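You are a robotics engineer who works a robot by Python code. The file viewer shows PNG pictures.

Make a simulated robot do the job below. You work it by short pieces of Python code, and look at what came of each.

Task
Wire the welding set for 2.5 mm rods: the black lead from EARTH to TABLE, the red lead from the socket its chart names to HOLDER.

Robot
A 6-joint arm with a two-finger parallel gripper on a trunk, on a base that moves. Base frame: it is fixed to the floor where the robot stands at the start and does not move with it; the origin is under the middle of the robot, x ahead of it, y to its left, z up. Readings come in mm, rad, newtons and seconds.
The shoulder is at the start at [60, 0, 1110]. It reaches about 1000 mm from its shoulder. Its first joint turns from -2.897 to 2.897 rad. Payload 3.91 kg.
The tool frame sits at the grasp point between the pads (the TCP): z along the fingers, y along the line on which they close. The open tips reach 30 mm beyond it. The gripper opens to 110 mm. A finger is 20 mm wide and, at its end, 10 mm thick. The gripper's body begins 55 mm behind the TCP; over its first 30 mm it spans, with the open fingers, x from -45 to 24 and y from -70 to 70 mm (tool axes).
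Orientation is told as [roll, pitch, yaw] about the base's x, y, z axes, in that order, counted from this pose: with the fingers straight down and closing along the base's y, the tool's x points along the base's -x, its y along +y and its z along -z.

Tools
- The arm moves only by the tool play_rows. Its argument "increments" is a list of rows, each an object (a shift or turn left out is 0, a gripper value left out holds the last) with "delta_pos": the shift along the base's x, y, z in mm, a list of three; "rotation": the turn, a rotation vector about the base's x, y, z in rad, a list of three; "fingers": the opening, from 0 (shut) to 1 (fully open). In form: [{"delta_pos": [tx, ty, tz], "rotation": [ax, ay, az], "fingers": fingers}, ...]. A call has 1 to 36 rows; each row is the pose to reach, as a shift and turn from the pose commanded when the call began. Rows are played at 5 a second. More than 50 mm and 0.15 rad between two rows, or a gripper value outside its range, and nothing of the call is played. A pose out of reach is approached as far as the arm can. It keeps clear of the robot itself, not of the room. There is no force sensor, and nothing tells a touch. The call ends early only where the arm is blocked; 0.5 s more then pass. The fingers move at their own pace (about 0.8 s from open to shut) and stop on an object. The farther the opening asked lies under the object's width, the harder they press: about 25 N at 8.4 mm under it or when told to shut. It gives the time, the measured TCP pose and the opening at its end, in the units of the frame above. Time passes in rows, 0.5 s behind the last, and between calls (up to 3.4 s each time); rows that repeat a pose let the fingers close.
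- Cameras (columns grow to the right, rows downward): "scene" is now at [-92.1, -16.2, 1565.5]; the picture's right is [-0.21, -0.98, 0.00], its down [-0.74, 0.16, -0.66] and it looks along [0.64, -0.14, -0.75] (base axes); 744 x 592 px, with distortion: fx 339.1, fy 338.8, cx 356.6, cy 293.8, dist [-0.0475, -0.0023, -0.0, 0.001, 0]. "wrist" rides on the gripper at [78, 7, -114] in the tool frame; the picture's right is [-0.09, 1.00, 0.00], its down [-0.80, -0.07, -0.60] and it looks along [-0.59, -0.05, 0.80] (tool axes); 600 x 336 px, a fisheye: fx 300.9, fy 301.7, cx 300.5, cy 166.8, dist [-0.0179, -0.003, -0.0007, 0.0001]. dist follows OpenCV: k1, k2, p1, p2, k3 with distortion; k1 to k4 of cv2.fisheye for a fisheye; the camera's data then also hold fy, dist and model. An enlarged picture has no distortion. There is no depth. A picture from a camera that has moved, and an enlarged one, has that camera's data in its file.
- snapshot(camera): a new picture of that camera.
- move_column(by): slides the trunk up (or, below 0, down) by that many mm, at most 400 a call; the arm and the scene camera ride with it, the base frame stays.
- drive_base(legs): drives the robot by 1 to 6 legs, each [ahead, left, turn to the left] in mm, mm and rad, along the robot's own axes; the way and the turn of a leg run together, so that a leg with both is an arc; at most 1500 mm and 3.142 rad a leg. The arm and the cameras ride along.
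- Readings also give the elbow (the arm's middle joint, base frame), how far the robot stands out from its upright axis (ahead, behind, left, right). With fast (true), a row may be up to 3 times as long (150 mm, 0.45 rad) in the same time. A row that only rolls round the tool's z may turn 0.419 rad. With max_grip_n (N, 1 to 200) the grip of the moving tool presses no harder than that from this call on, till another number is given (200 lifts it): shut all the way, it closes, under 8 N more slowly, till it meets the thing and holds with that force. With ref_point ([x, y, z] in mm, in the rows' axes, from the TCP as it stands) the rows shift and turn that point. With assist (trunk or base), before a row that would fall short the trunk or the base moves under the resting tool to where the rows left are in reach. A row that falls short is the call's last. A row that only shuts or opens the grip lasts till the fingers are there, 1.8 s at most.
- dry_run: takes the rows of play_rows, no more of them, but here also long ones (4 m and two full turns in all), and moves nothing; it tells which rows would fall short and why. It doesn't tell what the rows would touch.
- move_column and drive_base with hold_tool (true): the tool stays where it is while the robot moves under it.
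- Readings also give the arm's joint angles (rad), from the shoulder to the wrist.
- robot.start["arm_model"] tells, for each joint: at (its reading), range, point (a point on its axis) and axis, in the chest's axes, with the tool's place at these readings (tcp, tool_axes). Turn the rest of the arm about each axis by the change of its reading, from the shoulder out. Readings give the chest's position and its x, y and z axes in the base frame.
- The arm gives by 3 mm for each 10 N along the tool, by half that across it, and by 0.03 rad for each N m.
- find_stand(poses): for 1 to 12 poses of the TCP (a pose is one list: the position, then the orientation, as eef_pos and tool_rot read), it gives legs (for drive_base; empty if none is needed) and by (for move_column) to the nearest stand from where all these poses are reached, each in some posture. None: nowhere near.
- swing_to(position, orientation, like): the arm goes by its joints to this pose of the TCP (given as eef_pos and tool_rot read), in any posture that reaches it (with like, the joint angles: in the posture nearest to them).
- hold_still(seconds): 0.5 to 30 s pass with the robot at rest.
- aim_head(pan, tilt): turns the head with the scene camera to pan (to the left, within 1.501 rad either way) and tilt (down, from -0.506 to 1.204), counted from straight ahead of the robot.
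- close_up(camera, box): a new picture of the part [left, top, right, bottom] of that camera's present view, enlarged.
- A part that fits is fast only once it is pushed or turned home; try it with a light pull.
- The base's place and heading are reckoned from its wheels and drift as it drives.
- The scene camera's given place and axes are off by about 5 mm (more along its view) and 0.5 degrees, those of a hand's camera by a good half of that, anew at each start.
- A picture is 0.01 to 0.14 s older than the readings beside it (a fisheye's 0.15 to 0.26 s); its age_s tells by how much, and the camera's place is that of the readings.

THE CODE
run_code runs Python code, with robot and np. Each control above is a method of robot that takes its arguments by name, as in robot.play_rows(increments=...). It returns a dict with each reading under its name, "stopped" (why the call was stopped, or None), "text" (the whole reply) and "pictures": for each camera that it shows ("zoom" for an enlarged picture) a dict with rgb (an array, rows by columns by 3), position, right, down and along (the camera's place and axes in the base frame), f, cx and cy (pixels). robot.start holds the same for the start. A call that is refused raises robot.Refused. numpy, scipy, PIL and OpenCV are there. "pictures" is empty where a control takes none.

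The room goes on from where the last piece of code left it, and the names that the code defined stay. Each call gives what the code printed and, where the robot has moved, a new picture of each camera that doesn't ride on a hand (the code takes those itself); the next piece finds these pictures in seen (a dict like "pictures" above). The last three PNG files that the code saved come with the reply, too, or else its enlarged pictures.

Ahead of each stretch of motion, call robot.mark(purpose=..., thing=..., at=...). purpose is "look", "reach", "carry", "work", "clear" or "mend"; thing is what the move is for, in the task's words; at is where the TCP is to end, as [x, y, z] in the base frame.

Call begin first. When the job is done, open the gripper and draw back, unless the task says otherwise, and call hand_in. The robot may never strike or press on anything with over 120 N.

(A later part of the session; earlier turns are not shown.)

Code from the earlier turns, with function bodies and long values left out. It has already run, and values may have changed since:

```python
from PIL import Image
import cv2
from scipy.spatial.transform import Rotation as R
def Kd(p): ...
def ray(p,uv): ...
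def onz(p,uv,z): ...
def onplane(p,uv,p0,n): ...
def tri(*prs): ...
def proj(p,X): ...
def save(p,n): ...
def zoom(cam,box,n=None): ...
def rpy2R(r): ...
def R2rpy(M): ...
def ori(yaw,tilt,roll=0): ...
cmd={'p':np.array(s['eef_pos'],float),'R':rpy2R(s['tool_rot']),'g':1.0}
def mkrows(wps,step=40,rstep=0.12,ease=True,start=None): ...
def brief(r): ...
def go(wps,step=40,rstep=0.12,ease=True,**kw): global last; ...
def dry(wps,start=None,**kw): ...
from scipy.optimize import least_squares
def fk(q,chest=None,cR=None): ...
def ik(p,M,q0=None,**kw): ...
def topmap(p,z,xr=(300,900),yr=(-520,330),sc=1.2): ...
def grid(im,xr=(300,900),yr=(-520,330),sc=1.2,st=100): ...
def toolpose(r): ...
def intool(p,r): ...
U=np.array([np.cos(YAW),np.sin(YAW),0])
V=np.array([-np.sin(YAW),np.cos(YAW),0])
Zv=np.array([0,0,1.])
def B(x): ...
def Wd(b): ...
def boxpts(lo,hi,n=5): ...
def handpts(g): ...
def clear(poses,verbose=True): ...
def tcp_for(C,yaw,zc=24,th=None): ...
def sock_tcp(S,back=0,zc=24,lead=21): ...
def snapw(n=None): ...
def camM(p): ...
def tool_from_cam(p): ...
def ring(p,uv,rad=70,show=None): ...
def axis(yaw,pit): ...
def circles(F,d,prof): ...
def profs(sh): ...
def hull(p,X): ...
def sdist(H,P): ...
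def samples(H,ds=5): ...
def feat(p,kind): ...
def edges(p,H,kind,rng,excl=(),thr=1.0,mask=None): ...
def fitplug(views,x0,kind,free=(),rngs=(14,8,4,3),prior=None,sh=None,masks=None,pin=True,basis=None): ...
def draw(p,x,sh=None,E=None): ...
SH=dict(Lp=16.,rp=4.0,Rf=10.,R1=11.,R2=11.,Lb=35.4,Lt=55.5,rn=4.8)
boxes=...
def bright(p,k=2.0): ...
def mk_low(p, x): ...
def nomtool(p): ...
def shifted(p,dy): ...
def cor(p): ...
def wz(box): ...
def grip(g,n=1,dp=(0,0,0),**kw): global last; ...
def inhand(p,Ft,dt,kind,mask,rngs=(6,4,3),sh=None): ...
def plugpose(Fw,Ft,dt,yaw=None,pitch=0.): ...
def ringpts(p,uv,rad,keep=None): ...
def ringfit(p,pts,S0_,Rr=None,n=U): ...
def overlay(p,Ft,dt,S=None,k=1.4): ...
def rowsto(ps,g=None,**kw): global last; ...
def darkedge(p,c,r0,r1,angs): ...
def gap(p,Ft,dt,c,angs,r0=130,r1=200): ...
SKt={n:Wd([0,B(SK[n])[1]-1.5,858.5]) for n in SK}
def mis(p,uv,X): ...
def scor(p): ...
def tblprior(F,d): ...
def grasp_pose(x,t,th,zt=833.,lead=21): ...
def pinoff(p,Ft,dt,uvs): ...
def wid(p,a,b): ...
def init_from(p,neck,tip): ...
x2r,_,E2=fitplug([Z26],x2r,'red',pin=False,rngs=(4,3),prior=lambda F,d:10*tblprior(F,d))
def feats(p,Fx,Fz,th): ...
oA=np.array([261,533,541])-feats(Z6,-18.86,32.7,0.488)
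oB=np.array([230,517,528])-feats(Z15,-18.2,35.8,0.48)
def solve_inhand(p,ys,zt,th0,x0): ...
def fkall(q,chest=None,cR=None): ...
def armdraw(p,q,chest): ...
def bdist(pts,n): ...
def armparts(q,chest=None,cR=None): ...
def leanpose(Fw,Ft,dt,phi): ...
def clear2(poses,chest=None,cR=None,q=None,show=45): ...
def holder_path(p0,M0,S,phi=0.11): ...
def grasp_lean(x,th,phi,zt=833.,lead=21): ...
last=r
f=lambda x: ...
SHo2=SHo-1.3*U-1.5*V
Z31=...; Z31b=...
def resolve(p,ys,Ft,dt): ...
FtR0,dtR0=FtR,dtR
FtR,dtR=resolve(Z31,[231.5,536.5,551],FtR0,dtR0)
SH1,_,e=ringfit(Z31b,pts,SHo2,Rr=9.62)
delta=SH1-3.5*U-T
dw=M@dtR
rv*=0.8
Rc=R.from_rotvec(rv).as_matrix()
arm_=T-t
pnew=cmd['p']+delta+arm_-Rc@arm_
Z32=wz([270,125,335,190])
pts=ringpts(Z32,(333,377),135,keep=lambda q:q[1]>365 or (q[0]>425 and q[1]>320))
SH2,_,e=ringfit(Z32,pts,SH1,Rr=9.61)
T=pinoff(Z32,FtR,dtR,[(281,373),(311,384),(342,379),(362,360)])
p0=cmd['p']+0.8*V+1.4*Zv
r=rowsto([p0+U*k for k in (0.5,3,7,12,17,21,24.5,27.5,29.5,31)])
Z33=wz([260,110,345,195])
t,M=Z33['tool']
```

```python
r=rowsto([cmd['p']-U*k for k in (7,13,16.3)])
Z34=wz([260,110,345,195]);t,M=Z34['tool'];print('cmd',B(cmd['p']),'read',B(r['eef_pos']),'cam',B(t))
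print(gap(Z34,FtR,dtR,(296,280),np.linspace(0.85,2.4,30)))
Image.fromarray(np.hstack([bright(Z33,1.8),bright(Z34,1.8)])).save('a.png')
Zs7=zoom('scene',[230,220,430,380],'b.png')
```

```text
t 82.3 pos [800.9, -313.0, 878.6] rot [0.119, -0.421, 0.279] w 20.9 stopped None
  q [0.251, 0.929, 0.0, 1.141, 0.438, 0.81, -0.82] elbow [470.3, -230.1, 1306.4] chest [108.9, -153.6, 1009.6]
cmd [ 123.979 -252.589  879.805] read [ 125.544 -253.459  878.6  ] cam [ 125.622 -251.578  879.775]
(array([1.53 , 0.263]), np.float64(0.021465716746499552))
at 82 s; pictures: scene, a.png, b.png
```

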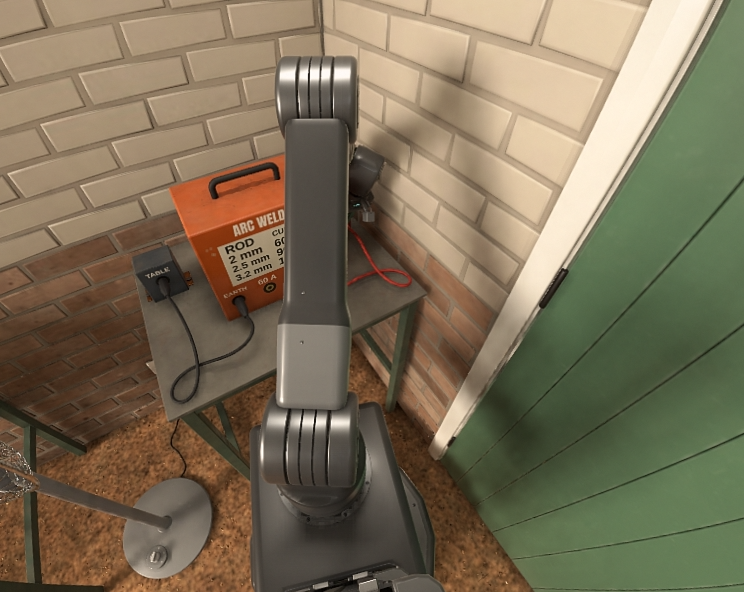

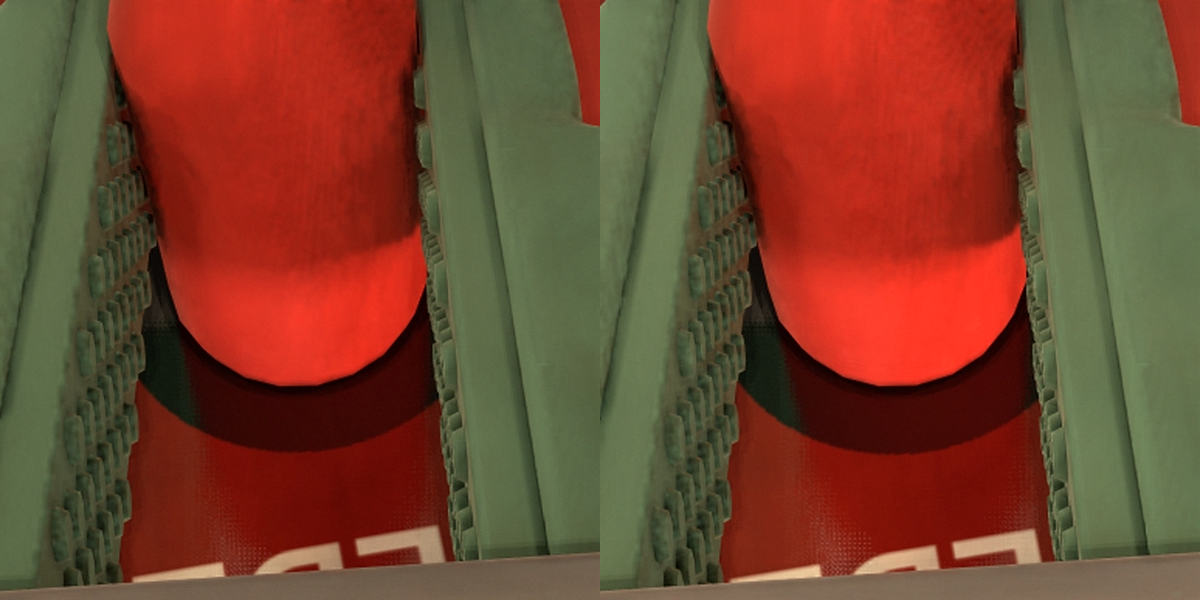

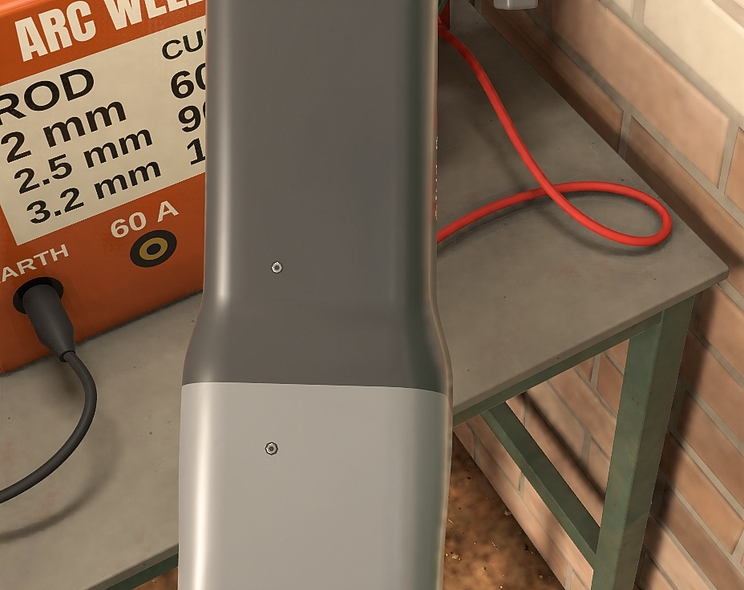

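```python
def ori2(yaw,th,phi): return R.from_rotvec(axis(yaw,0)*phi).as_matrix()@ori(yaw,th)
pn=cmd['p']+2*U;up=pn-cmd['R'][:,2]*35+[0,0,25]
Rl=lambda f:R.from_rotvec(U*f).as_matrix()
wp=[(up,cmd['R'],0.36),(Wd([-20,-248,950]),Rl(0.09)@ori(0.38,0.42),0.36),(Wd([-110,-170,950]),ori2(0.8,0.42,0.0),0.38),(Wd([-118,-70,930]),ori2(1.35,0.44,-0.06),0.4),(Wd([-100,-5,895]),ori2(1.62,0.48,-0.1),0.42)]
print(*clear2(mkrows(wp,start=dict(cmd,p=pn,g=0.36))[1]));d=dry(wp)
for yo in (0,0.12,0.22):
    for phi in (-0.1,-0.16,-0.22):
        x=x2r.copy();x[:3]=x2r[:3]-21*axis(*x2r[3:])+21*axis(x2r[3]-yo,x2r[4]);x[3]-=yo
        p,M=grasp_lean(x,0.48,phi);a,q,e=clear2([(p,M,0.36)],q=np.array([0,0.7,0,1.5,0.4,1,-1.9]),show=80)
        print(yo,phi,{k:v[0] for k,v in a.items() if 'welder' in k or 'bench' in k},q)
```

```text
{'fing-holder': (15.8, 0), 'body-wall': (22.3, 1), 'wrist-wall': (35.3, 1), 'fore-welder': (40.0, 0), 'house-welder': (37.3, 0), 'house-wall': (19.7, 1)} [ 0.13  0.51  0.    1.92  0.69  0.83 -2.28] 0.0
18 every row is in reach
0 -0.1 {'fing-welder': 43.9, 'fing-bench': 0.0, 'body-welder': 27.5, 'body-bench': 66.0, 'wrist-welder': 43.2, 'wrist-bench': 74.6, 'cam-welder': 78.3, 'cam-bench': 67.6, 'fore-welder': 18.4, 'house-welder': 0.0} [ 0.03  0.7   0.    1.87  0.73  0.78 -2.49]
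0 -0.16 {'fing-welder': 43.6, 'fing-bench': 0.0, 'body-welder': 31.6, 'body-bench': 62.9, 'wrist-welder': 48.6, 'wrist-bench': 74.4, 'cam-bench': 66.5, 'fore-welder': 28.0, 'house-welder': 8.6} [ 0.05  0.69  0.    1.89  0.79  0.74 -2.58]
0 -0.22 {'fing-welder': 43.4, 'fing-bench': 0.0, 'body-welder': 35.8, 'body-bench': 59.7, 'wrist-welder': 53.9, 'wrist-bench': 73.6, 'cam-bench': 65.2, 'fore-welder': 37.6, 'house-welder': 19.2} [ 0.07  0.69  0.    1.91  0.86  0.72 -2.69]
0.12 -0.1 {'fing-welder': 43.0, 'fing-bench': 0.0, 'body-welder': 30.0, 'body-bench': 66.0, 'wrist-welder': 48.7, 'wrist-bench': 74.6, 'cam-bench': 67.6, 'fore-welder': 28.5, 'house-welder': 9.1} [ 0.04  0.69  0.    1.89  0.79  0.73 -2.44]
0.12 -0.16 {'fing-welder': 43.2, 'fing-bench': 0.0, 'body-welder': 35.3, 'body-bench': 62.9, 'wrist-welder': 54.0, 'wrist-bench': 74.4, 'cam-bench': 66.5, 'fore-welder': 38.2, 'house-welder': 19.6} [ 0.06  0.68  0.    1.92  0.85  0.69 -2.54]
0.12 -0.22 {'fing-welder': 43.6, 'fing-bench': 0.0, 'body-welder': 40.6, 'body-bench': 59.7, 'wrist-welder': 59.4, 'wrist-bench': 73.6, 'cam-bench': 65.2, 'fore-welder': 47.9, 'house-welder': 30.4} [ 0.08  0.67  0.    1.94  0.93  0.66 -2.65]
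0.22 -0.1 {'fing-welder': 42.6, 'fing-bench': 0.0, 'body-welder': 32.7, 'body-bench': 66.0, 'wrist-welder': 53.1, 'wrist-bench': 74.6, 'cam-bench': 67.6, 'fore-welder': 36.7, 'house-welder': 18.0} [ 0.05  0.68  0.    1.92  0.84  0.68 -2.4 ]
0.22 -0.16 {'fing-welder': 42.8, 'fing-bench': 0.0, 'body-welder': 37.8, 'body-bench': 62.9, 'wrist-welder': 58.4, 'wrist-bench': 74.4, 'cam-bench': 66.5, 'fore-welder': 46.3, 'house-welder': 28.5} [ 0.06  0.67  0.    1.94  0.91  0.64 -2.51]
0.22 -0.22 {'fing-welder': 43.2, 'fing-bench': 0.0, 'body-welder': 43.0, 'body-bench': 59.7, 'wrist-welder': 63.9, 'wrist-bench': 73.6, 'cam-bench': 65.2, 'fore-welder': 56.1, 'house-welder': 39.3} [ 0.08  0.66  0.    1.96  1.    0.61 -2.63]
at 82 s; pictures: scene
```

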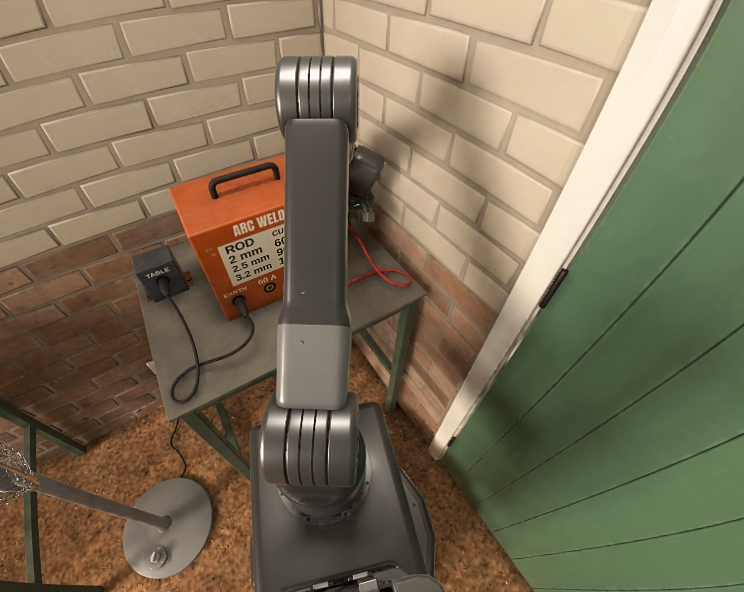

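```python
robot.mark(purpose='clear',thing='red plug in HOLDER',at=up.tolist())
r=grip(0.36,3,2*U)
wp[1]=(Wd([-20,-243,950]),Rl(0.08)@ori(0.38,0.42),0.36)
robot.mark(purpose='reach',thing='red lead, other plug',at=Wd([-80,20,835]).tolist())
r=go(wp,step=38)
W35=cor(snapw('w.png'));Z35=wz([200,0,380,170]);Image.fromarray(draw(dict(Z35,rgb=bright(Z35,1.3)),x2r)).save('a.png')
```

```text
t 83.2 pos [799.4, -314.2, 879.8] rot [0.128, -0.425, 0.274] w 39.9 stopped None
  q [0.255, 0.929, 0.0, 1.138, 0.45, 0.817, -0.827] elbow [472.0, -234.1, 1307.7] chest [106.1, -154.7, 1009.2]
t 88.1 pos [505.2, -152.7, 897.1] rot [-0.11, -0.478, 1.673] w 45.5 stopped None
  q [0.131, 0.513, 0.0, 1.908, 0.682, 0.841, -2.272] elbow [327.6, -174.1, 1409.8] chest [105.6, -153.9, 1008.8]
at 88 s; pictures: scene, w.png, a.png
```

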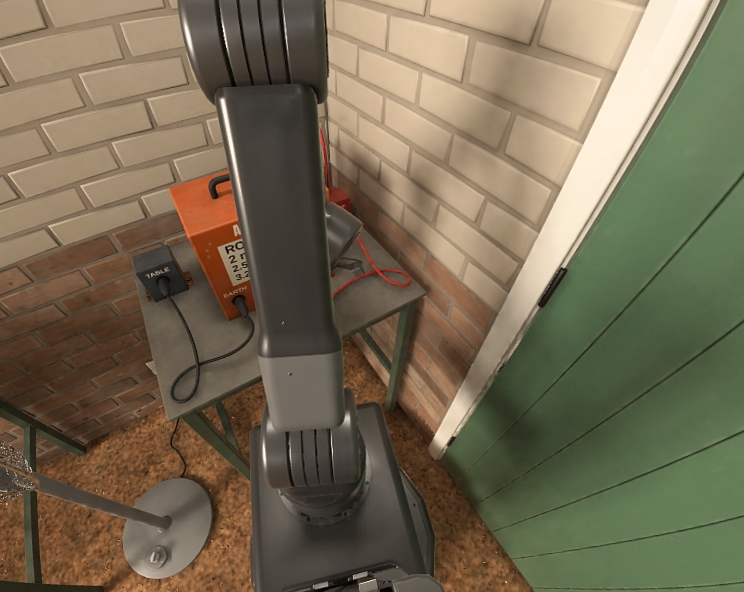

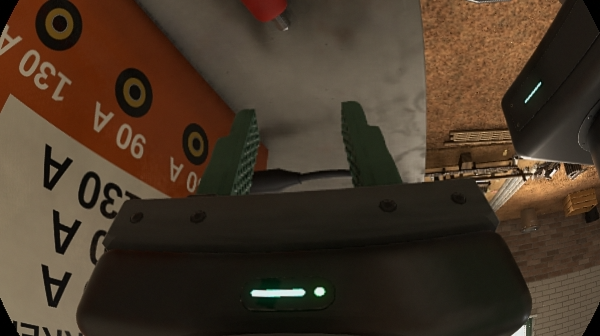

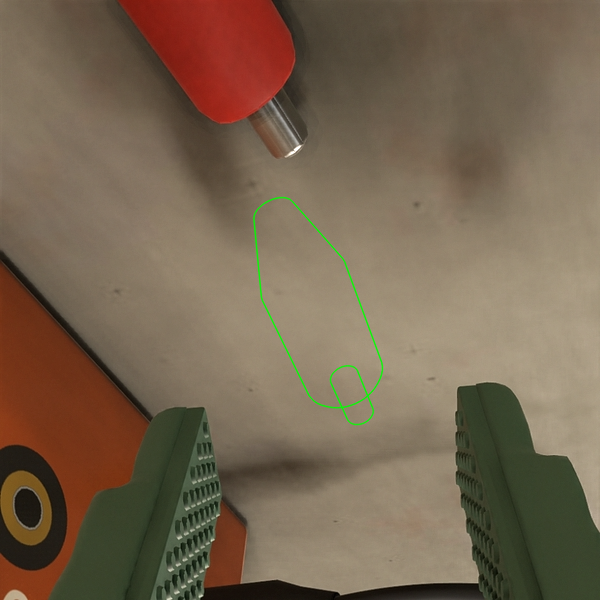

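```python
Z35b=wz([195,0,345,30]);
a=onz(Z35,(205,5),811);b=onz(Z35,(288,145),811);y=np.arctan2(*(b-a)[[1,0]]);print(B(a),B(b),y)
x35=np.r_[b-16*axis(y,0),y,0.02]
x35,_,E=fitplug([Z35b],x35,'red',pin=False,rngs=(20,10,5,3),prior=lambda F,d:10*tblprior(F,d))
print(B(x35[:3]),B(x35[:3]-55*axis(*x35[3:])))
Image.fromarray(np.hstack([draw(dict(Z35b,rgb=bright(Z35b,1.3)),x35,SH,E[0]),draw(dict(Z35,rgb=bright(Z35,1.3)),x35)])).save('a.png')
Zs8=zoom('scene',[320,170,440,320],'b.png')
```

```text
[-87.832 -46.488 811.   ] [-90.618 -16.441 811.   ] 1.9942654960341268
F [ 525.603 -172.122  810.695] yaw,pitch [ 2.041 -0.   ] rms mm 0.107 {}
[-89.026 -30.759 810.695] [-81.407 -85.229 810.695]
at 88 s; pictures: a.png, b.png
```

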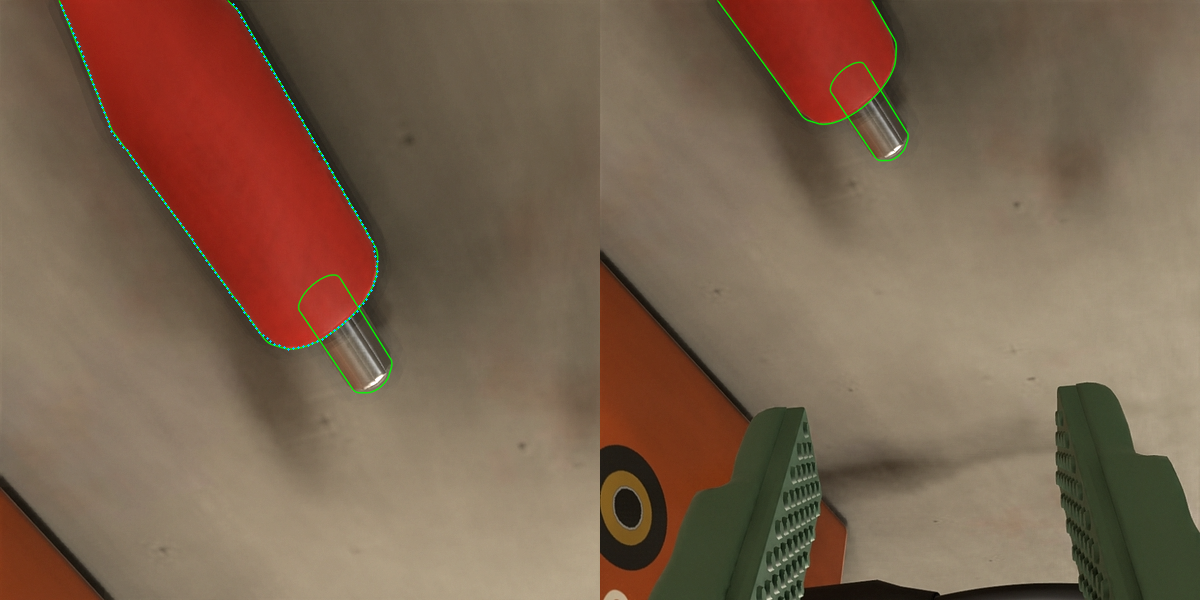

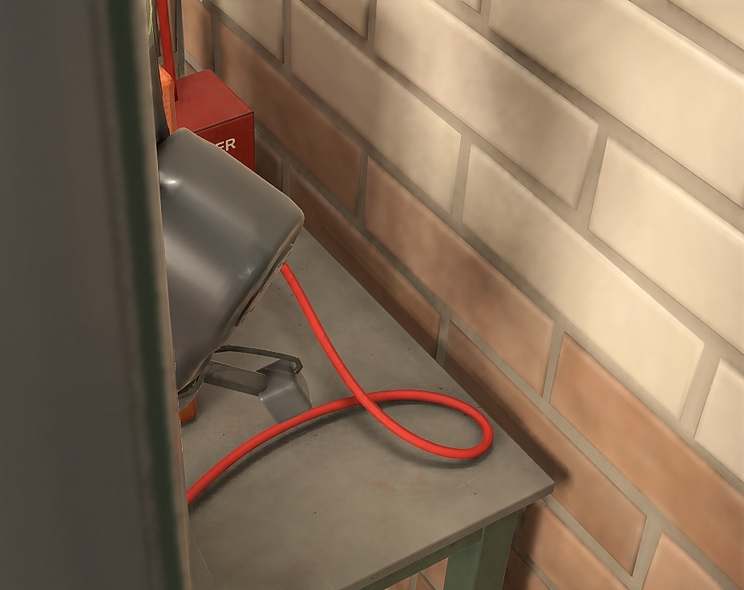

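```python
boxes['welder']=([-1.5,-149.5,790],[330,147,1070])
def gl(x,th,yo,phi,g):
    x=x.copy();x[:3]=x[:3]-20*axis(*x[3:])+20*axis(x[3]-yo,x[4]);x[3]-=yo
    p,M=grasp_lean(x,th,phi,lead=20)
    low=(np.array([[a,b*(g*55+8),30] for a in(-10,10) for b in(-1,1)])@M.T+p)[:,2].min()
    return p+[0,0,801.0-low],M
for th in (0.42,0.5):
  for yo in (0.1,0.2,0.3):
    for phi in (-0.06,-0.12,-0.18):
        p,M=gl(x35,th,yo,phi,0.33);a,q,e=clear2([(p,M,0.33)],q=np.array([0,0.7,0,1.5,0.4,1,-1.9]),show=80)
        print(th,yo,phi,round(p[2],1),{k:v[0] for k,v in a.items() if k in('body-welder','fore-welder','house-welder')},q)
```

```text
0.42 0.1 -0.06 834.0 {'body-welder': 26.6, 'fore-welder': 10.0, 'house-welder': 0.0} [ 0.17  0.75  0.    1.75  0.51  0.89 -2.5 ]
0.42 0.1 -0.12 835.4 {'body-welder': 30.6, 'fore-welder': 20.2, 'house-welder': 0.0} [ 0.19  0.73  0.    1.77  0.56  0.86 -2.58]
0.42 0.1 -0.18 836.6 {'body-welder': 34.9, 'fore-welder': 30.3, 'house-welder': 10.7} [ 0.22  0.72  0.    1.79  0.62  0.83 -2.67]
0.42 0.2 -0.06 834.0 {'body-welder': 30.5, 'fore-welder': 17.7, 'house-welder': 0.0} [ 0.18  0.74  0.    1.77  0.54  0.85 -2.45]
0.42 0.2 -0.12 835.4 {'body-welder': 35.8, 'fore-welder': 28.0, 'house-welder': 8.1} [ 0.2   0.72  0.    1.79  0.6   0.82 -2.53]
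0.42 0.2 -0.18 836.6 {'body-welder': 40.4, 'fore-welder': 38.3, 'house-welder': 19.3} [ 0.23  0.71  0.    1.81  0.66  0.79 -2.62]
0.42 0.3 -0.06 834.0 {'body-welder': 32.2, 'fore-welder': 25.4, 'house-welder': 5.3} [ 0.19  0.73  0.    1.79  0.58  0.82 -2.39]
0.42 0.3 -0.12 835.4 {'body-welder': 37.4, 'fore-welder': 35.7, 'house-welder': 16.4} [ 0.21  0.71  0.    1.81  0.64  0.78 -2.48]
0.42 0.3 -0.18 836.6 {'body-welder': 42.7, 'fore-welder': 46.0, 'house-welder': 27.6} [ 0.23  0.7   0.    1.83  0.7   0.75 -2.57]
0.5 0.1 -0.06 833.6 {'body-welder': 26.1, 'fore-welder': 6.8, 'house-welder': 0.0} [ 0.21  0.78  0.    1.71  0.55  0.97 -2.55]
0.5 0.1 -0.12 835.0 {'body-welder': 30.0, 'fore-welder': 16.8, 'house-welder': 0.0} [ 0.23  0.77  0.    1.73  0.59  0.95 -2.63]
0.5 0.1 -0.18 836.3 {'body-welder': 34.0, 'fore-welder': 26.9, 'house-welder': 7.9} [ 0.25  0.76  0.    1.75  0.65  0.92 -2.71]
0.5 0.2 -0.06 833.6 {'body-welder': 31.0, 'fore-welder': 16.0, 'house-welder': 0.0} [ 0.23  0.77  0.    1.73  0.59  0.94 -2.51]
0.5 0.2 -0.12 835.0 {'body-welder': 36.0, 'fore-welder': 26.3, 'house-welder': 7.1} [ 0.24  0.75  0.    1.75  0.64  0.91 -2.59]
0.5 0.2 -0.18 836.3 {'body-welder': 40.0, 'fore-welder': 36.6, 'house-welder': 18.2} [ 0.27  0.74  0.    1.77  0.69  0.88 -2.67]
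0.5 0.3 -0.06 833.6 {'body-welder': 33.3, 'fore-welder': 25.3, 'house-welder': 6.1} [ 0.24  0.75  0.    1.76  0.63  0.9  -2.46]
0.5 0.3 -0.12 835.0 {'body-welder': 38.5, 'fore-welder': 35.6, 'house-welder': 17.2} [ 0.26  0.74  0.    1.78  0.68  0.86 -2.54]
0.5 0.3 -0.18 836.3 {'body-welder': 43.8, 'fore-welder': 46.0, 'house-welder': 28.3} [ 0.28  0.73  0.    1.8   0.74  0.84 -2.63]
at 88 s; pictures: none, as the robot has not moved
```

```python
c0=np.array(last['chest position'])
for h in (900,820,760,700):
    c=np.r_[c0[:2],h]
    for yo,phi in ((0,-0.1),(0.04,-0.13),(0.04,-0.16)):
        p,M=gl(x35,0.45,yo,phi,0.28);a,q,e=clear2([(p,M,0.28)],chest=c,q=np.array([0,0.5,0,1.5,0.4,1,-1.9]),show=80)
        print(h,yo,phi,round(p[2],1),{k:v[0] for k,v in a.items() if k in('body-welder','fore-welder','house-welder')},q,fkall(q,c)[0][3].round())
    for k in (48,0):
        p,M=plugpose(SKt['90']-k*U,FtR,np.array([-np.cos(.45),0,np.sin(.45)]));print('    90A',k,*clear2([(p,M,0.19)],chest=c,q=np.array([0,0.3,0,1.8,0,0.6,-0.3])),fkall(ik(p,M,[0,0.3,0,1.8,0,0.6,-0.3],chest=c)[0],c)[0][3].round())
```

```text
900 0 -0.1 834.5 {'body-welder': 23.9, 'fore-welder': 19.1, 'house-welder': 0.0} [ 0.18  0.52  0.    1.69  0.45  1.18 -2.48] [ 334. -186. 1298.]
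900 0.04 -0.13 835.1 {'body-welder': 27.9, 'fore-welder': 27.7, 'house-welder': 1.6} [ 0.2   0.51  0.    1.71  0.48  1.15 -2.48] [ 329. -188. 1299.]
900 0.04 -0.16 835.7 {'body-welder': 30.0, 'fore-welder': 32.8, 'house-welder': 7.0} [ 0.21  0.5   0.    1.72  0.5   1.13 -2.51] [ 325. -189. 1301.]
    90A 48 {} [-0.04  0.2   0.    2.01  0.26  0.51 -0.49] 0.0 [ 203. -154. 1331.]
    90A 0 {'fing-welder': (6.6, 0), 'body-welder': (31.0, 0), 'wrist-welder': (17.7, 0), 'house-welder': (44.3, 0)} [-0.09  0.29  0.    1.91  0.22  0.51 -0.41] 0.0 [ 242. -149. 1326.]
820 0 -0.1 834.5 {'body-welder': 23.9, 'fore-welder': 28.3, 'house-welder': 0.0} [ 0.18  0.39  0.    1.61  0.42  1.37 -2.38] [ 282. -176. 1237.]
820 0.04 -0.13 835.1 {'body-welder': 27.9, 'fore-welder': 37.2, 'house-welder': 7.3} [ 0.2   0.37  0.    1.63  0.45  1.34 -2.37] [ 273. -177. 1239.]
820 0.04 -0.16 835.7 {'body-welder': 30.0, 'fore-welder': 42.5, 'house-welder': 12.7} [ 0.21  0.36  0.    1.64  0.46  1.33 -2.4 ] [ 269. -177. 1240.]
    90A 48 {} [-0.05  0.05  0.    1.89  0.18  0.77 -0.39] 0.0 [ 140. -156. 1252.]
    90A 0 {'fing-welder': (6.6, 0), 'body-welder': (31.0, 0), 'wrist-welder': (17.7, 0)} [-0.09  0.16  0.    1.8   0.15  0.76 -0.33] 0.0 [ 184. -154. 1253.]
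760 0 -0.1 834.5 {'body-welder': 23.9, 'fore-welder': 34.7, 'house-welder': 2.4} [ 0.18  0.31  0.    1.52  0.41  1.53 -2.31] [ 249. -170. 1185.]
760 0.04 -0.13 835.1 {'body-welder': 27.9, 'fore-welder': 43.8, 'house-welder': 11.8} [ 0.2   0.29  0.    1.54  0.44  1.5  -2.3 ] [ 240. -170. 1186.]
760 0.04 -0.16 835.7 {'body-welder': 30.0, 'fore-welder': 49.1, 'house-welder': 17.3} [ 0.21  0.29  0.    1.55  0.45  1.48 -2.33] [ 240. -171. 1186.]
    90A 48 {} [-0.05 -0.02  0.    1.77  0.15  0.95 -0.35] 0.0 [ 110. -158. 1189.]
    90A 0 {'fing-welder': (6.6, 0), 'body-welder': (31.0, 0), 'wrist-welder': (17.7, 0)} [-0.09  0.09  0.    1.68  0.13  0.93 -0.3 ] 0.0 [ 155. -156. 1193.]
700 0 -0.1 834.5 {'body-welder': 23.9, 'fore-welder': 40.1, 'house-welder': 7.0} [ 0.18  0.26  0.    1.41  0.41  1.68 -2.24] [ 228. -166. 1128.]
700 0.04 -0.13 835.1 {'body-welder': 27.9, 'fore-welder': 49.3, 'house-welder': 16.5} [ 0.2   0.24  0.    1.42  0.44  1.65 -2.23] [ 219. -166. 1130.]
700 0.04 -0.16 835.7 {'body-welder': 30.0, 'fore-welder': 54.7, 'house-welder': 22.2} [ 0.21  0.23  0.    1.43  0.45  1.63 -2.25] [ 215. -165. 1130.]
    90A 48 {} [-0.05 -0.06  0.    1.64  0.14  1.13 -0.32] 0.0 [  93. -158. 1127.]
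    90A 0 {'fing-welder': (6.6, 0), 'body-welder': (31.0, 0), 'wrist-welder': (17.7, 0)} [-0.09  0.05  0.    1.55  0.12  1.1  -0.27] 0.0 [ 138. -158. 1132.]
at 88 s; pictures: none, as the robot has not moved
```

```python
def gl2(x,th,phi,g,lead=22,clr=0.6,side=0.):
    M=ori2(x[3],th,phi);C=x[:3]-lead*axis(x[3],x[4])+side*M[:,1]
    low=(np.array([[a,b*(g*55+7),30] for a in(-10,10) for b in(-1,1)])@M.T)[:,2].min()
    zt=800+clr-low;zc=(zt-C[2])/-M[2,2];return C-zc*M[:,2],M,zc
for h in (860,830):
  for phi in (-0.18,-0.21):
    c=np.r_[c0[:2],h];p,M,zc=gl2(x35,0.40,phi,0.27);a,q,e=clear2([(p,M,0.27)],chest=c,q=np.array([0,0.5,0,1.5,0.4,1,-1.9]),show=80)
    print(h,phi,p.round(1),round(zc,1),{k:v[0] for k,v in a.items() if k in('body-welder','fore-welder','house-welder')},q)
  p,M=plugpose(SKt['90']-45*U,np.array([-20.3,0,36]),np.array([-np.cos(.4),0,np.sin(.4)]));q=ik(p,M,[0,0.3,0,1.8,0,0.6,-0.3],chest=c)[0];print('  90A',q,fkall(q,c)[0][3]-c)
print(*clear2([(cmd['p'],cmd['R'],0.42)],chest=np.r_[c0[:2],840],show=80))
```

```text
860 -0.18 [ 536.4 -203.3  835.5] 27.4 {'body-welder': 30.3, 'fore-welder': 40.9, 'house-welder': 12.8} [ 0.2   0.41  0.    1.7   0.45  1.19 -2.48]
860 -0.21 [ 535.7 -203.9  836. ] 28.1 {'body-welder': 32.7, 'fore-welder': 46.2, 'house-welder': 18.3} [ 0.21  0.41  0.    1.71  0.48  1.18 -2.51]
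  90A [-0.055  0.123  0.     1.928  0.163  0.71  -0.381] [ 64.129  -1.002 432.9  ]
830 -0.18 [ 536.4 -203.3  835.5] 27.4 {'body-welder': 30.3, 'fore-welder': 44.5, 'house-welder': 15.0} [ 0.19  0.36  0.    1.66  0.44  1.27 -2.44]
830 -0.21 [ 535.7 -203.9  836. ] 28.1 {'body-welder': 32.7, 'fore-welder': 49.8, 'house-welder': 20.5} [ 0.21  0.36  0.    1.67  0.46  1.25 -2.47]
  90A [-0.056  0.076  0.     1.877  0.147  0.806 -0.359] [ 43.69   -2.106 432.597]
{'fing-welder': (54.6, 0), 'fing-bench': (60.2, 0), 'body-welder': (48.0, 0), 'wrist-welder': (68.5, 0), 'house-welder': (65.9, 0)} [ 0.1   0.17  0.    1.74  0.52  1.26 -1.92] 0.0
at 88 s; pictures: none, as the robot has not moved
```

```python
pG,MG,zc=gl2(x35,0.40,-0.19,0.28)
robot.mark(purpose='reach',thing='red lead, other plug',at=pG.tolist())
r=robot.move_column(by=-160,hold_tool=True);last=r;brief(r)
if np.linalg.norm(np.array(r['eef_pos'])-cmd['p'])>3: cmd['p']=np.array(r['eef_pos'],float)
pre=pG-MG[:,2]*30+[0,0,4]
wp=[(pre+[-6,10,16],ori2(1.95,0.42,-0.17),0.36),(pre,MG,0.33)]
print(*clear2(mkrows(wp+[(pG,MG,0.28)],step=25)[1]));d=dry(wp+[(pG,MG,0.28)])
if 'every row' in d['text']:
    r=go(wp,step=25,rstep=0.1)
    Z36=wz([230,20,370,170]);t,M=Z36['tool'];print(t,cmd['p'])
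    x36,_,E=fitplug([Z36],x35,'red',pin=False,rngs=(20,10,5,3),prior=lambda F,d:10*tblprior(F,d))
    print(M.T@(x36[:3]-t),M.T@axis(*x36[3:]))
    Image.fromarray(draw(dict(Z36,rgb=bright(Z36,1.3)),x36,SH,E[0])).save('a.png')
    Zs9=zoom('scene',[280,100,480,300],'b.png')
```

```text
t 91.0 pos [505.9, -153.8, 898.0] rot [-0.112, -0.478, 1.673] w 45.5 stopped None
  q [0.113, 0.182, 0.0, 1.752, 0.52, 1.241, -1.941] elbow [193.1, -157.6, 1282.6] chest [105.2, -152.8, 852.0]
{'fing-bench': (0.0, 6), 'body-welder': (31.1, 6), 'fore-welder': (43.6, 6), 'house-welder': (15.1, 6)} [ 0.2   0.4   0.    1.69  0.46  1.21 -2.48] 0.0
7 every row is in reach
t 92.8 pos [538.2, -216.5, 865.7] rot [-0.201, -0.4, 2.118] w 36.7 stopped None
  q [0.234, 0.368, 0.0, 1.634, 0.44, 1.306, -2.464] elbow [270.8, -178.4, 1272.0] chest [105.5, -153.0, 852.1]
[ 537.492 -217.605  865.154] [ 536.793 -216.335  866.924]
F [ 526.618 -171.764  810.665] yaw,pitch [ 2.04  -0.008] rms mm 0.191 {}
[-20.212  -0.79   69.134] [-0.916  0.002  0.401]
at 93 s; pictures: scene, a.png, b.png
```

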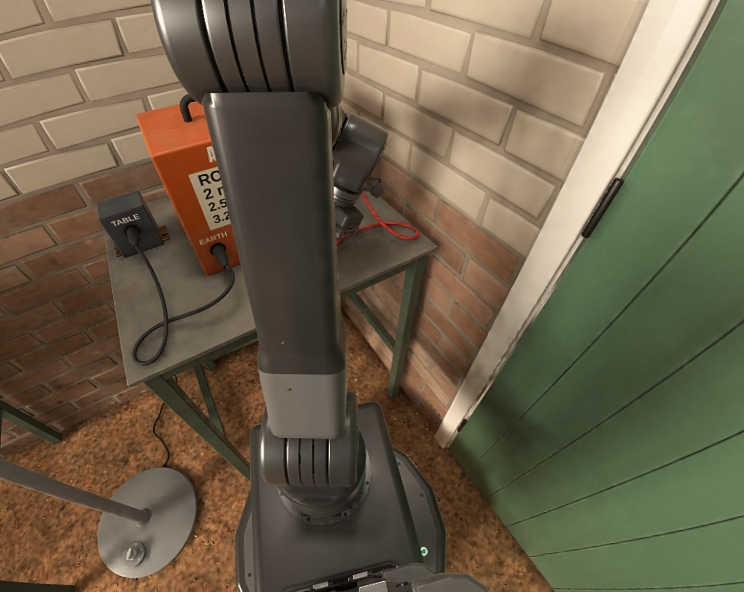

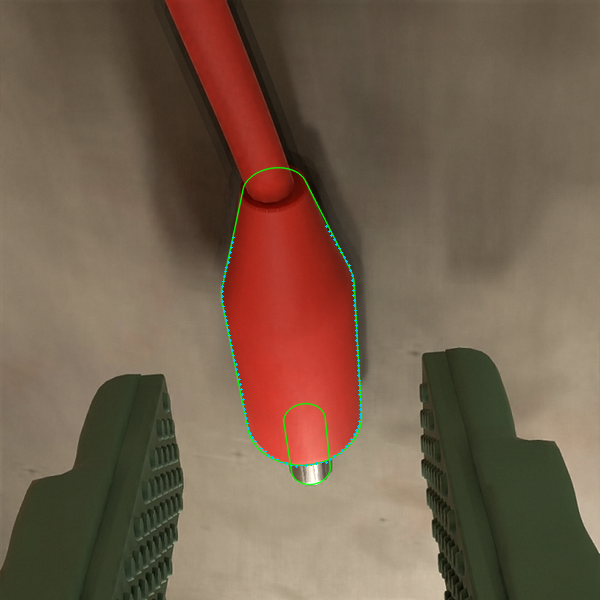

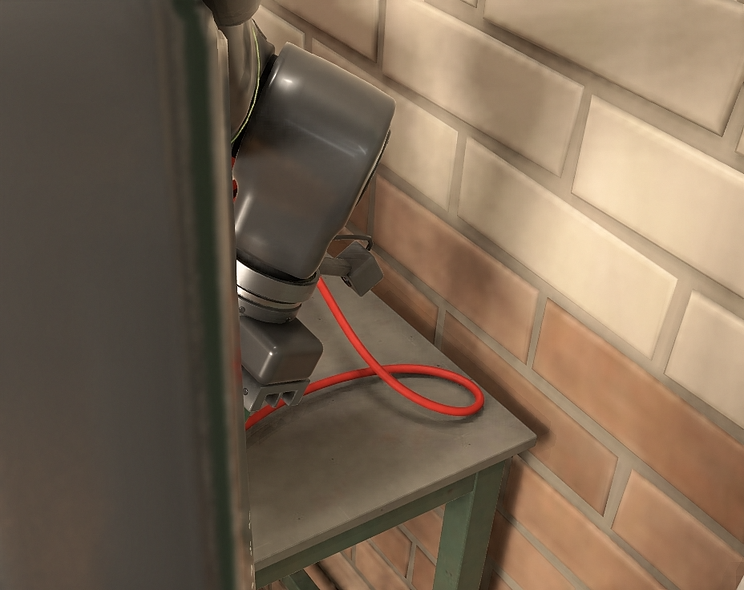

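```python
pG=cmd['p']+M@np.array([0,-0.6,33.4]);print(pG)
r=go([(pG-M[:,2]*8,MG,0.29),(pG,MG,0.27)],step=16)
Z37=wz([230,40,370,180]);t,M=Z37['tool'];print(t)
x37,_,E=fitplug([Z37],x36,'red',pin=False,rngs=(14,6,3),masks=[lambda q:q[1]>330])
print(M.T@(x37[:3]-t),M.T@axis(*x37[3:]))
Image.fromarray(np.hstack([draw(dict(Z37,rgb=bright(Z37,1.3)),x37,SH,E[0]),bright(Z37,1.6)])).save('a.png')
```

```text
[ 536.419 -201.778  836.859]
t 94.9 pos [536.8, -200.5, 835.9] rot [-0.203, -0.401, 2.117] w 29.2 stopped None
  q [0.199, 0.4, 0.0, 1.686, 0.459, 1.215, -2.475] elbow [279.7, -177.1, 1267.7] chest [105.5, -153.0, 852.0]
[ 537.058 -201.472  835.123]
F [ 526.493 -167.924  807.155] yaw,pitch [ 2.027 -0.064] rms mm 0.113 {}
[-20.63   -0.482  39.918] [-0.891 -0.001  0.453]
at 95 s; pictures: scene, a.png
```

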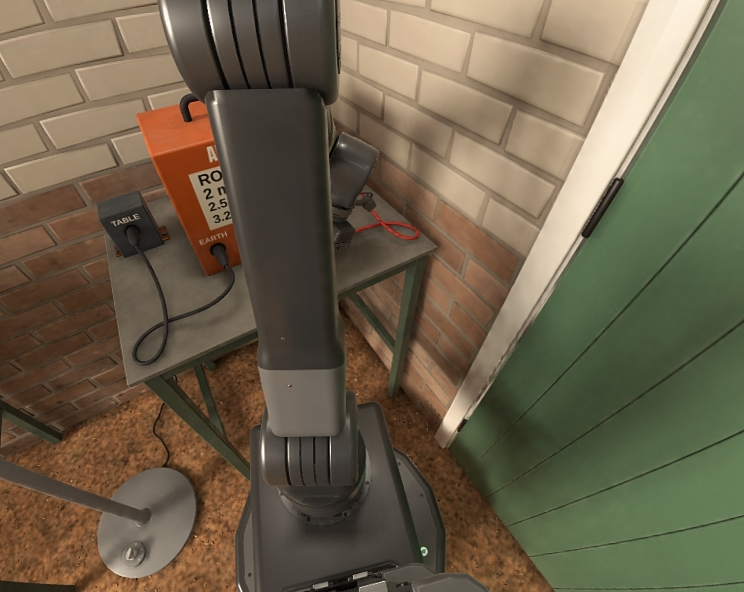

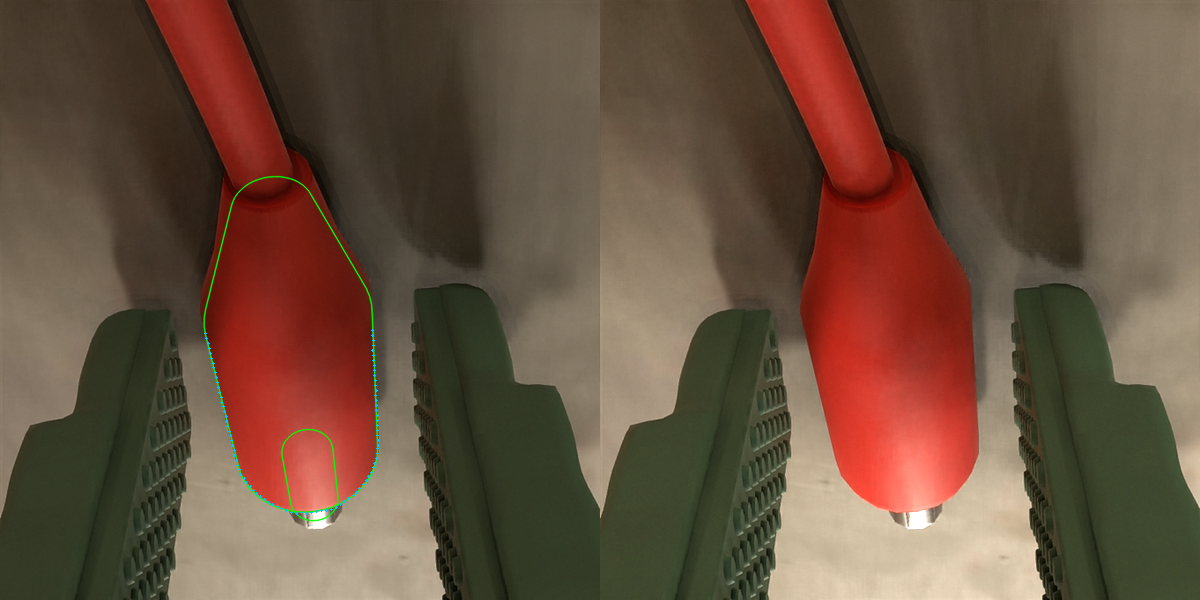

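```python
def solve_flat(p,ys,th0,x0):
    o=least_squares(lambda x:np.r_[(feats(p,*x)+(oA+oB)/2-ys)/1.5,(x[2]-th0)/0.01],x0);print(o.x,o.fun)
    return np.array([o.x[0],-0.2,o.x[1]]),np.array([-np.cos(o.x[2]),0,np.sin(o.x[2])])
solve_flat(Z37,[212,513,529],0.40,[-19,36,0.4])
r=grip(0.0,3,(0,0,-1.5))
Z38=wz([230,40,370,180]);Image.fromarray(cv2.resize(bright(Z38,1.6),None,fx=1.5,fy=1.5,interpolation=cv2.INTER_CUBIC)).save('a.png')
```

```text
[-20.637  39.884   0.408] [ 0.062 -1.112  1.141  0.75 ]
t 95.6 pos [537.1, -200.3, 835.8] rot [-0.202, -0.401, 2.117] w 20.9 stopped None
  q [0.197, 0.401, 0.0, 1.686, 0.459, 1.215, -2.473] elbow [287.0, -175.5, 1265.0] chest [105.2, -153.0, 852.1]
at 96 s; pictures: scene, a.png
```

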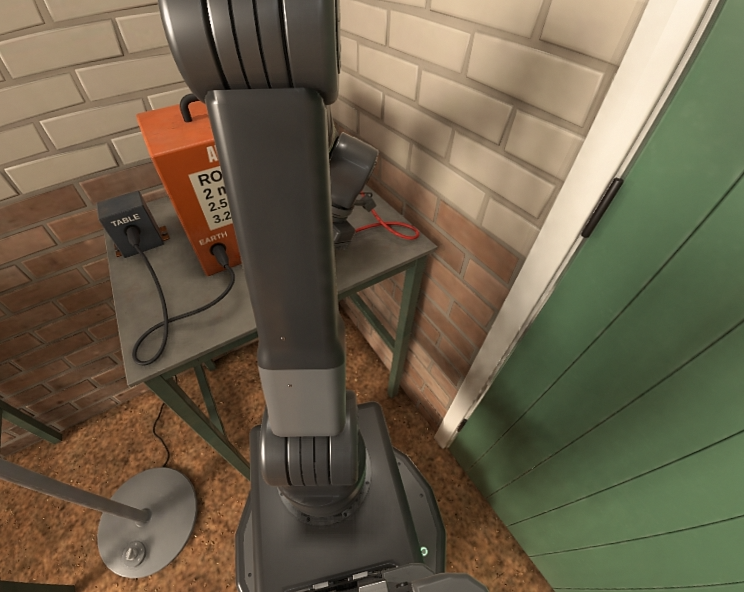

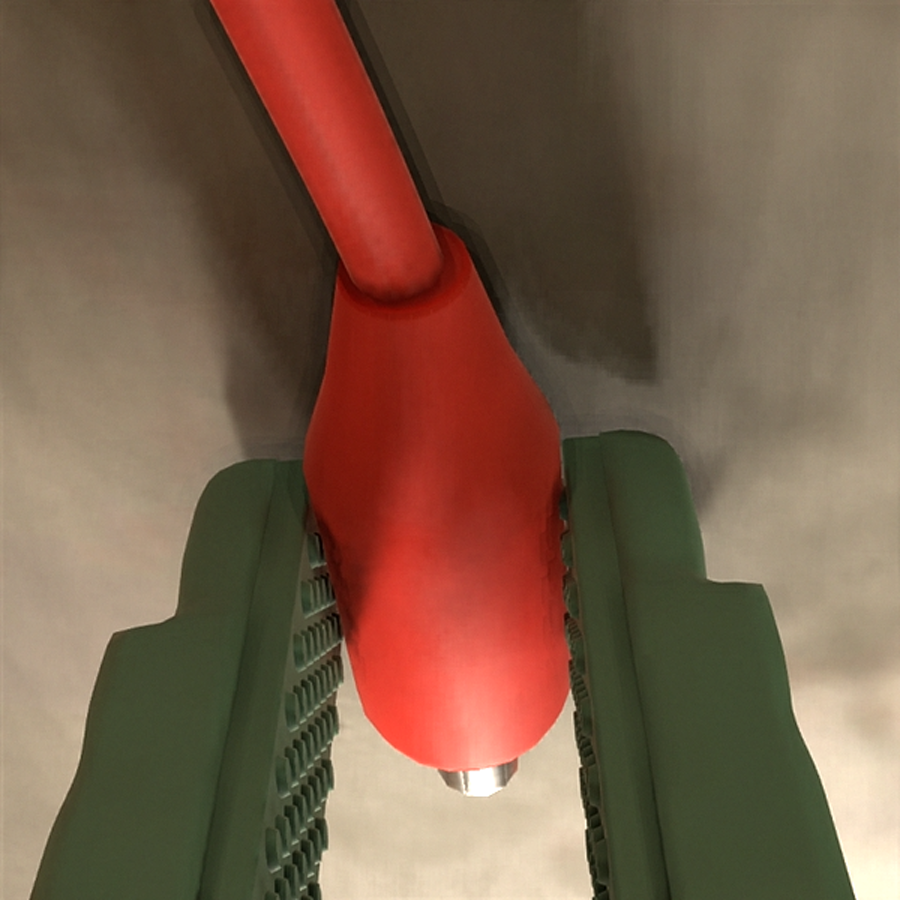

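```python
def f(x):
    Fh=835.5+(MG@np.array([x[0],-0.2,x[1]]))[2]
    return np.r_[(feats(Z38,*x)+(oA+oB)/2-[213,514,531])/1.5,(x[2]-0.40)/0.015,(Fh-810.7)/0.8]
o=least_squares(f,[-18,36,0.4]);print(o.x,o.fun)
FtQ=np.array([o.x[0],-0.2,o.x[1]]);dtQ=np.array([-np.cos(o.x[2]),0,np.sin(o.x[2])])
S90=SKt['90']-1.5*U-1.5*V
p9,M9=plugpose(S90-46*U,FtQ,dtQ);print(B(p9))
wp=[(cmd['p']+[-10,-3,32],MG),(Wd([-102,-55,886]),ori2(1.3,0.41,-0.11)),(p9-14*U+[0,0,2],ori2(0.55,0.41,-0.02)),(p9,M9)]
print(*clear2([(p,M,0.19) for p,M,g in mkrows(wp+[(p9+46*U,M9)],step=25)[1]]));d=dry(wp+[(p9+56*U,M9)])
if 'every row' in d['text']:
    robot.mark(purpose='carry',thing='red lead to 90 A',at=(p9+46*U).tolist())
    r=go(wp,step=25,rstep=0.12)
    W39=cor(snapw('w.png'));Z39=wz([230,40,370,180]);Z39b=wz([270,140,330,200])
    Image.fromarray(np.hstack([overlay(Z39,FtQ,dtQ)[:,600:],overlay(Z39b,FtQ,dtQ,S90)])).save('a.png');print(W39['tool'][0],cmd['p'])
```

```text
[-18.282  35.963   0.426] [-0.357  0.236  0.499  1.744 -0.874]
[-79.013 -41.435 883.689]
{'fing-welder': (10.0, 19), 'fing-bench': (7.8, 0), 'body-welder': (32.4, 19), 'wrist-welder': (18.6, 19), 'house-welder': (17.5, 0)} [-0.08  0.2   0.    1.83  0.16  0.7  -0.35] 0.0
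19 every row is in reach
t 99.6 pos [539.1, -177.2, 881.8] rot [0.003, -0.431, 0.333] w 21.0 stopped None
  q [-0.038, 0.106, 0.0, 1.927, 0.194, 0.703, -0.417] elbow [161.9, -151.9, 1283.9] chest [105.2, -152.8, 852.1]
[ 537.661 -177.556  881.551] [ 538.542 -178.965  883.689]
at 100 s; pictures: scene, w.png, a.png
```

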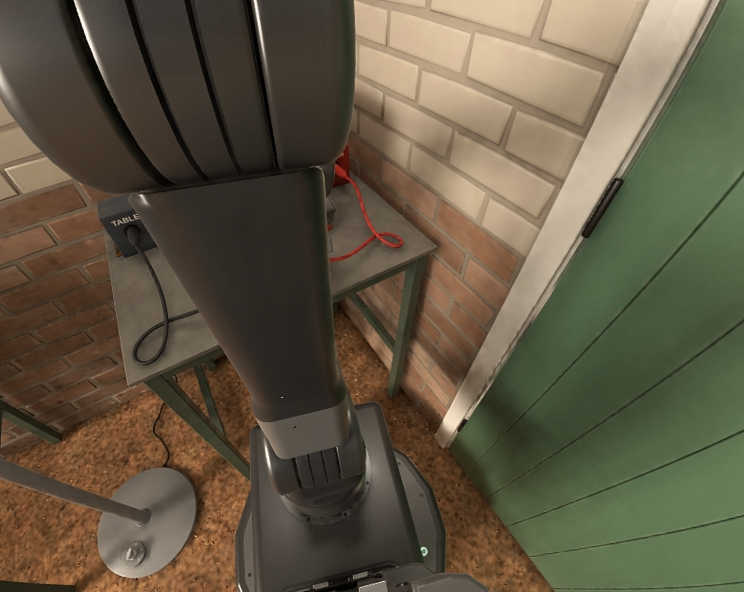

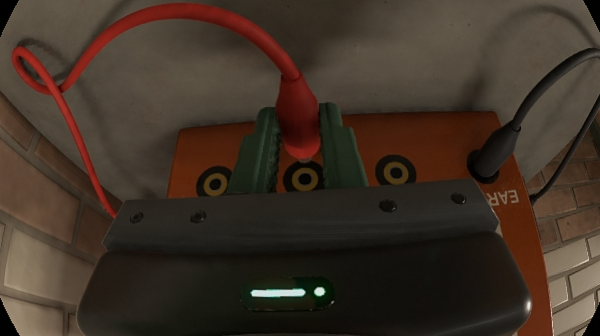

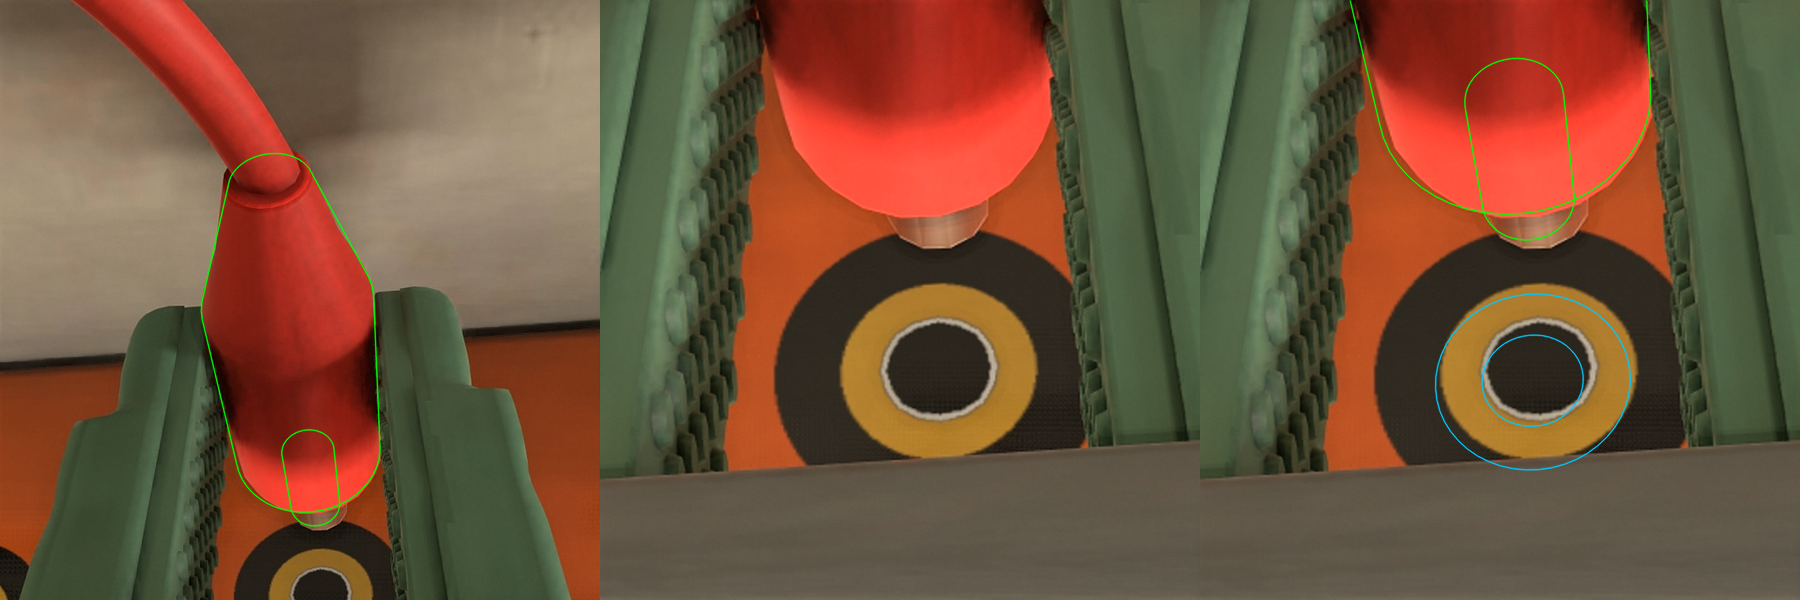

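```python
FtQ,dtQ=resolve(Z39,[210,514,531],FtQ,dtQ)
pts=ringpts(Z39b,(339,370),125,keep=lambda q:q[1]<448);S91,_,e=ringfit(Z39b,pts,S90,Rr=9.62);print(B(S91),e,len(pts))
T=pinoff(Z39b,FtQ,dtQ,[(301,235),(326,248),(356,247),(380,232)])
t,M=Z39b['tool'];dw=M@dtQ;sk=(T-(t+M@(FtQ+17*dtQ)))@V/38;dw=dw+sk*V;print('tip',B(T),'dir',dw@V,dw[2])
delta=S91-3.5*U-T;print(delta@U,delta@V,delta[2])
rv=0.8*np.cross(dw,U);Rc=R.from_rotvec(rv).as_matrix();arm_=T-t
r=go([(cmd['p']+delta+arm_-Rc@arm_,Rc@cmd['R'])],step=12)
Z40=wz([270,125,335,190]);Image.fromarray(overlay(Z40,FtQ,dtQ,S91)).save('a.png')
```

```text
[-18.181  35.956   0.423] [ 0.138 -0.278  0.313  0.322  0.136]
[ -2.481 -40.97  857.879] 0.018199191366196743 75
pin end off [ 0.97  -0.225] [ 0.097 -0.073 -0.04   0.086]
tip [-30.86  -38.84  856.371] dir 0.02769865083008244 0.007755049331690611
24.87934102303356 -2.1297795464835763 1.5083578185649458
t 101.1 pos [562.2, -171.4, 884.2] rot [0.002, -0.42, 0.306] w 21.0 stopped None
  q [-0.066, 0.155, 0.0, 1.871, 0.154, 0.712, -0.339] elbow [180.6, -149.6, 1283.5] chest [105.2, -152.7, 852.1]
at 101 s; pictures: scene, a.png
```

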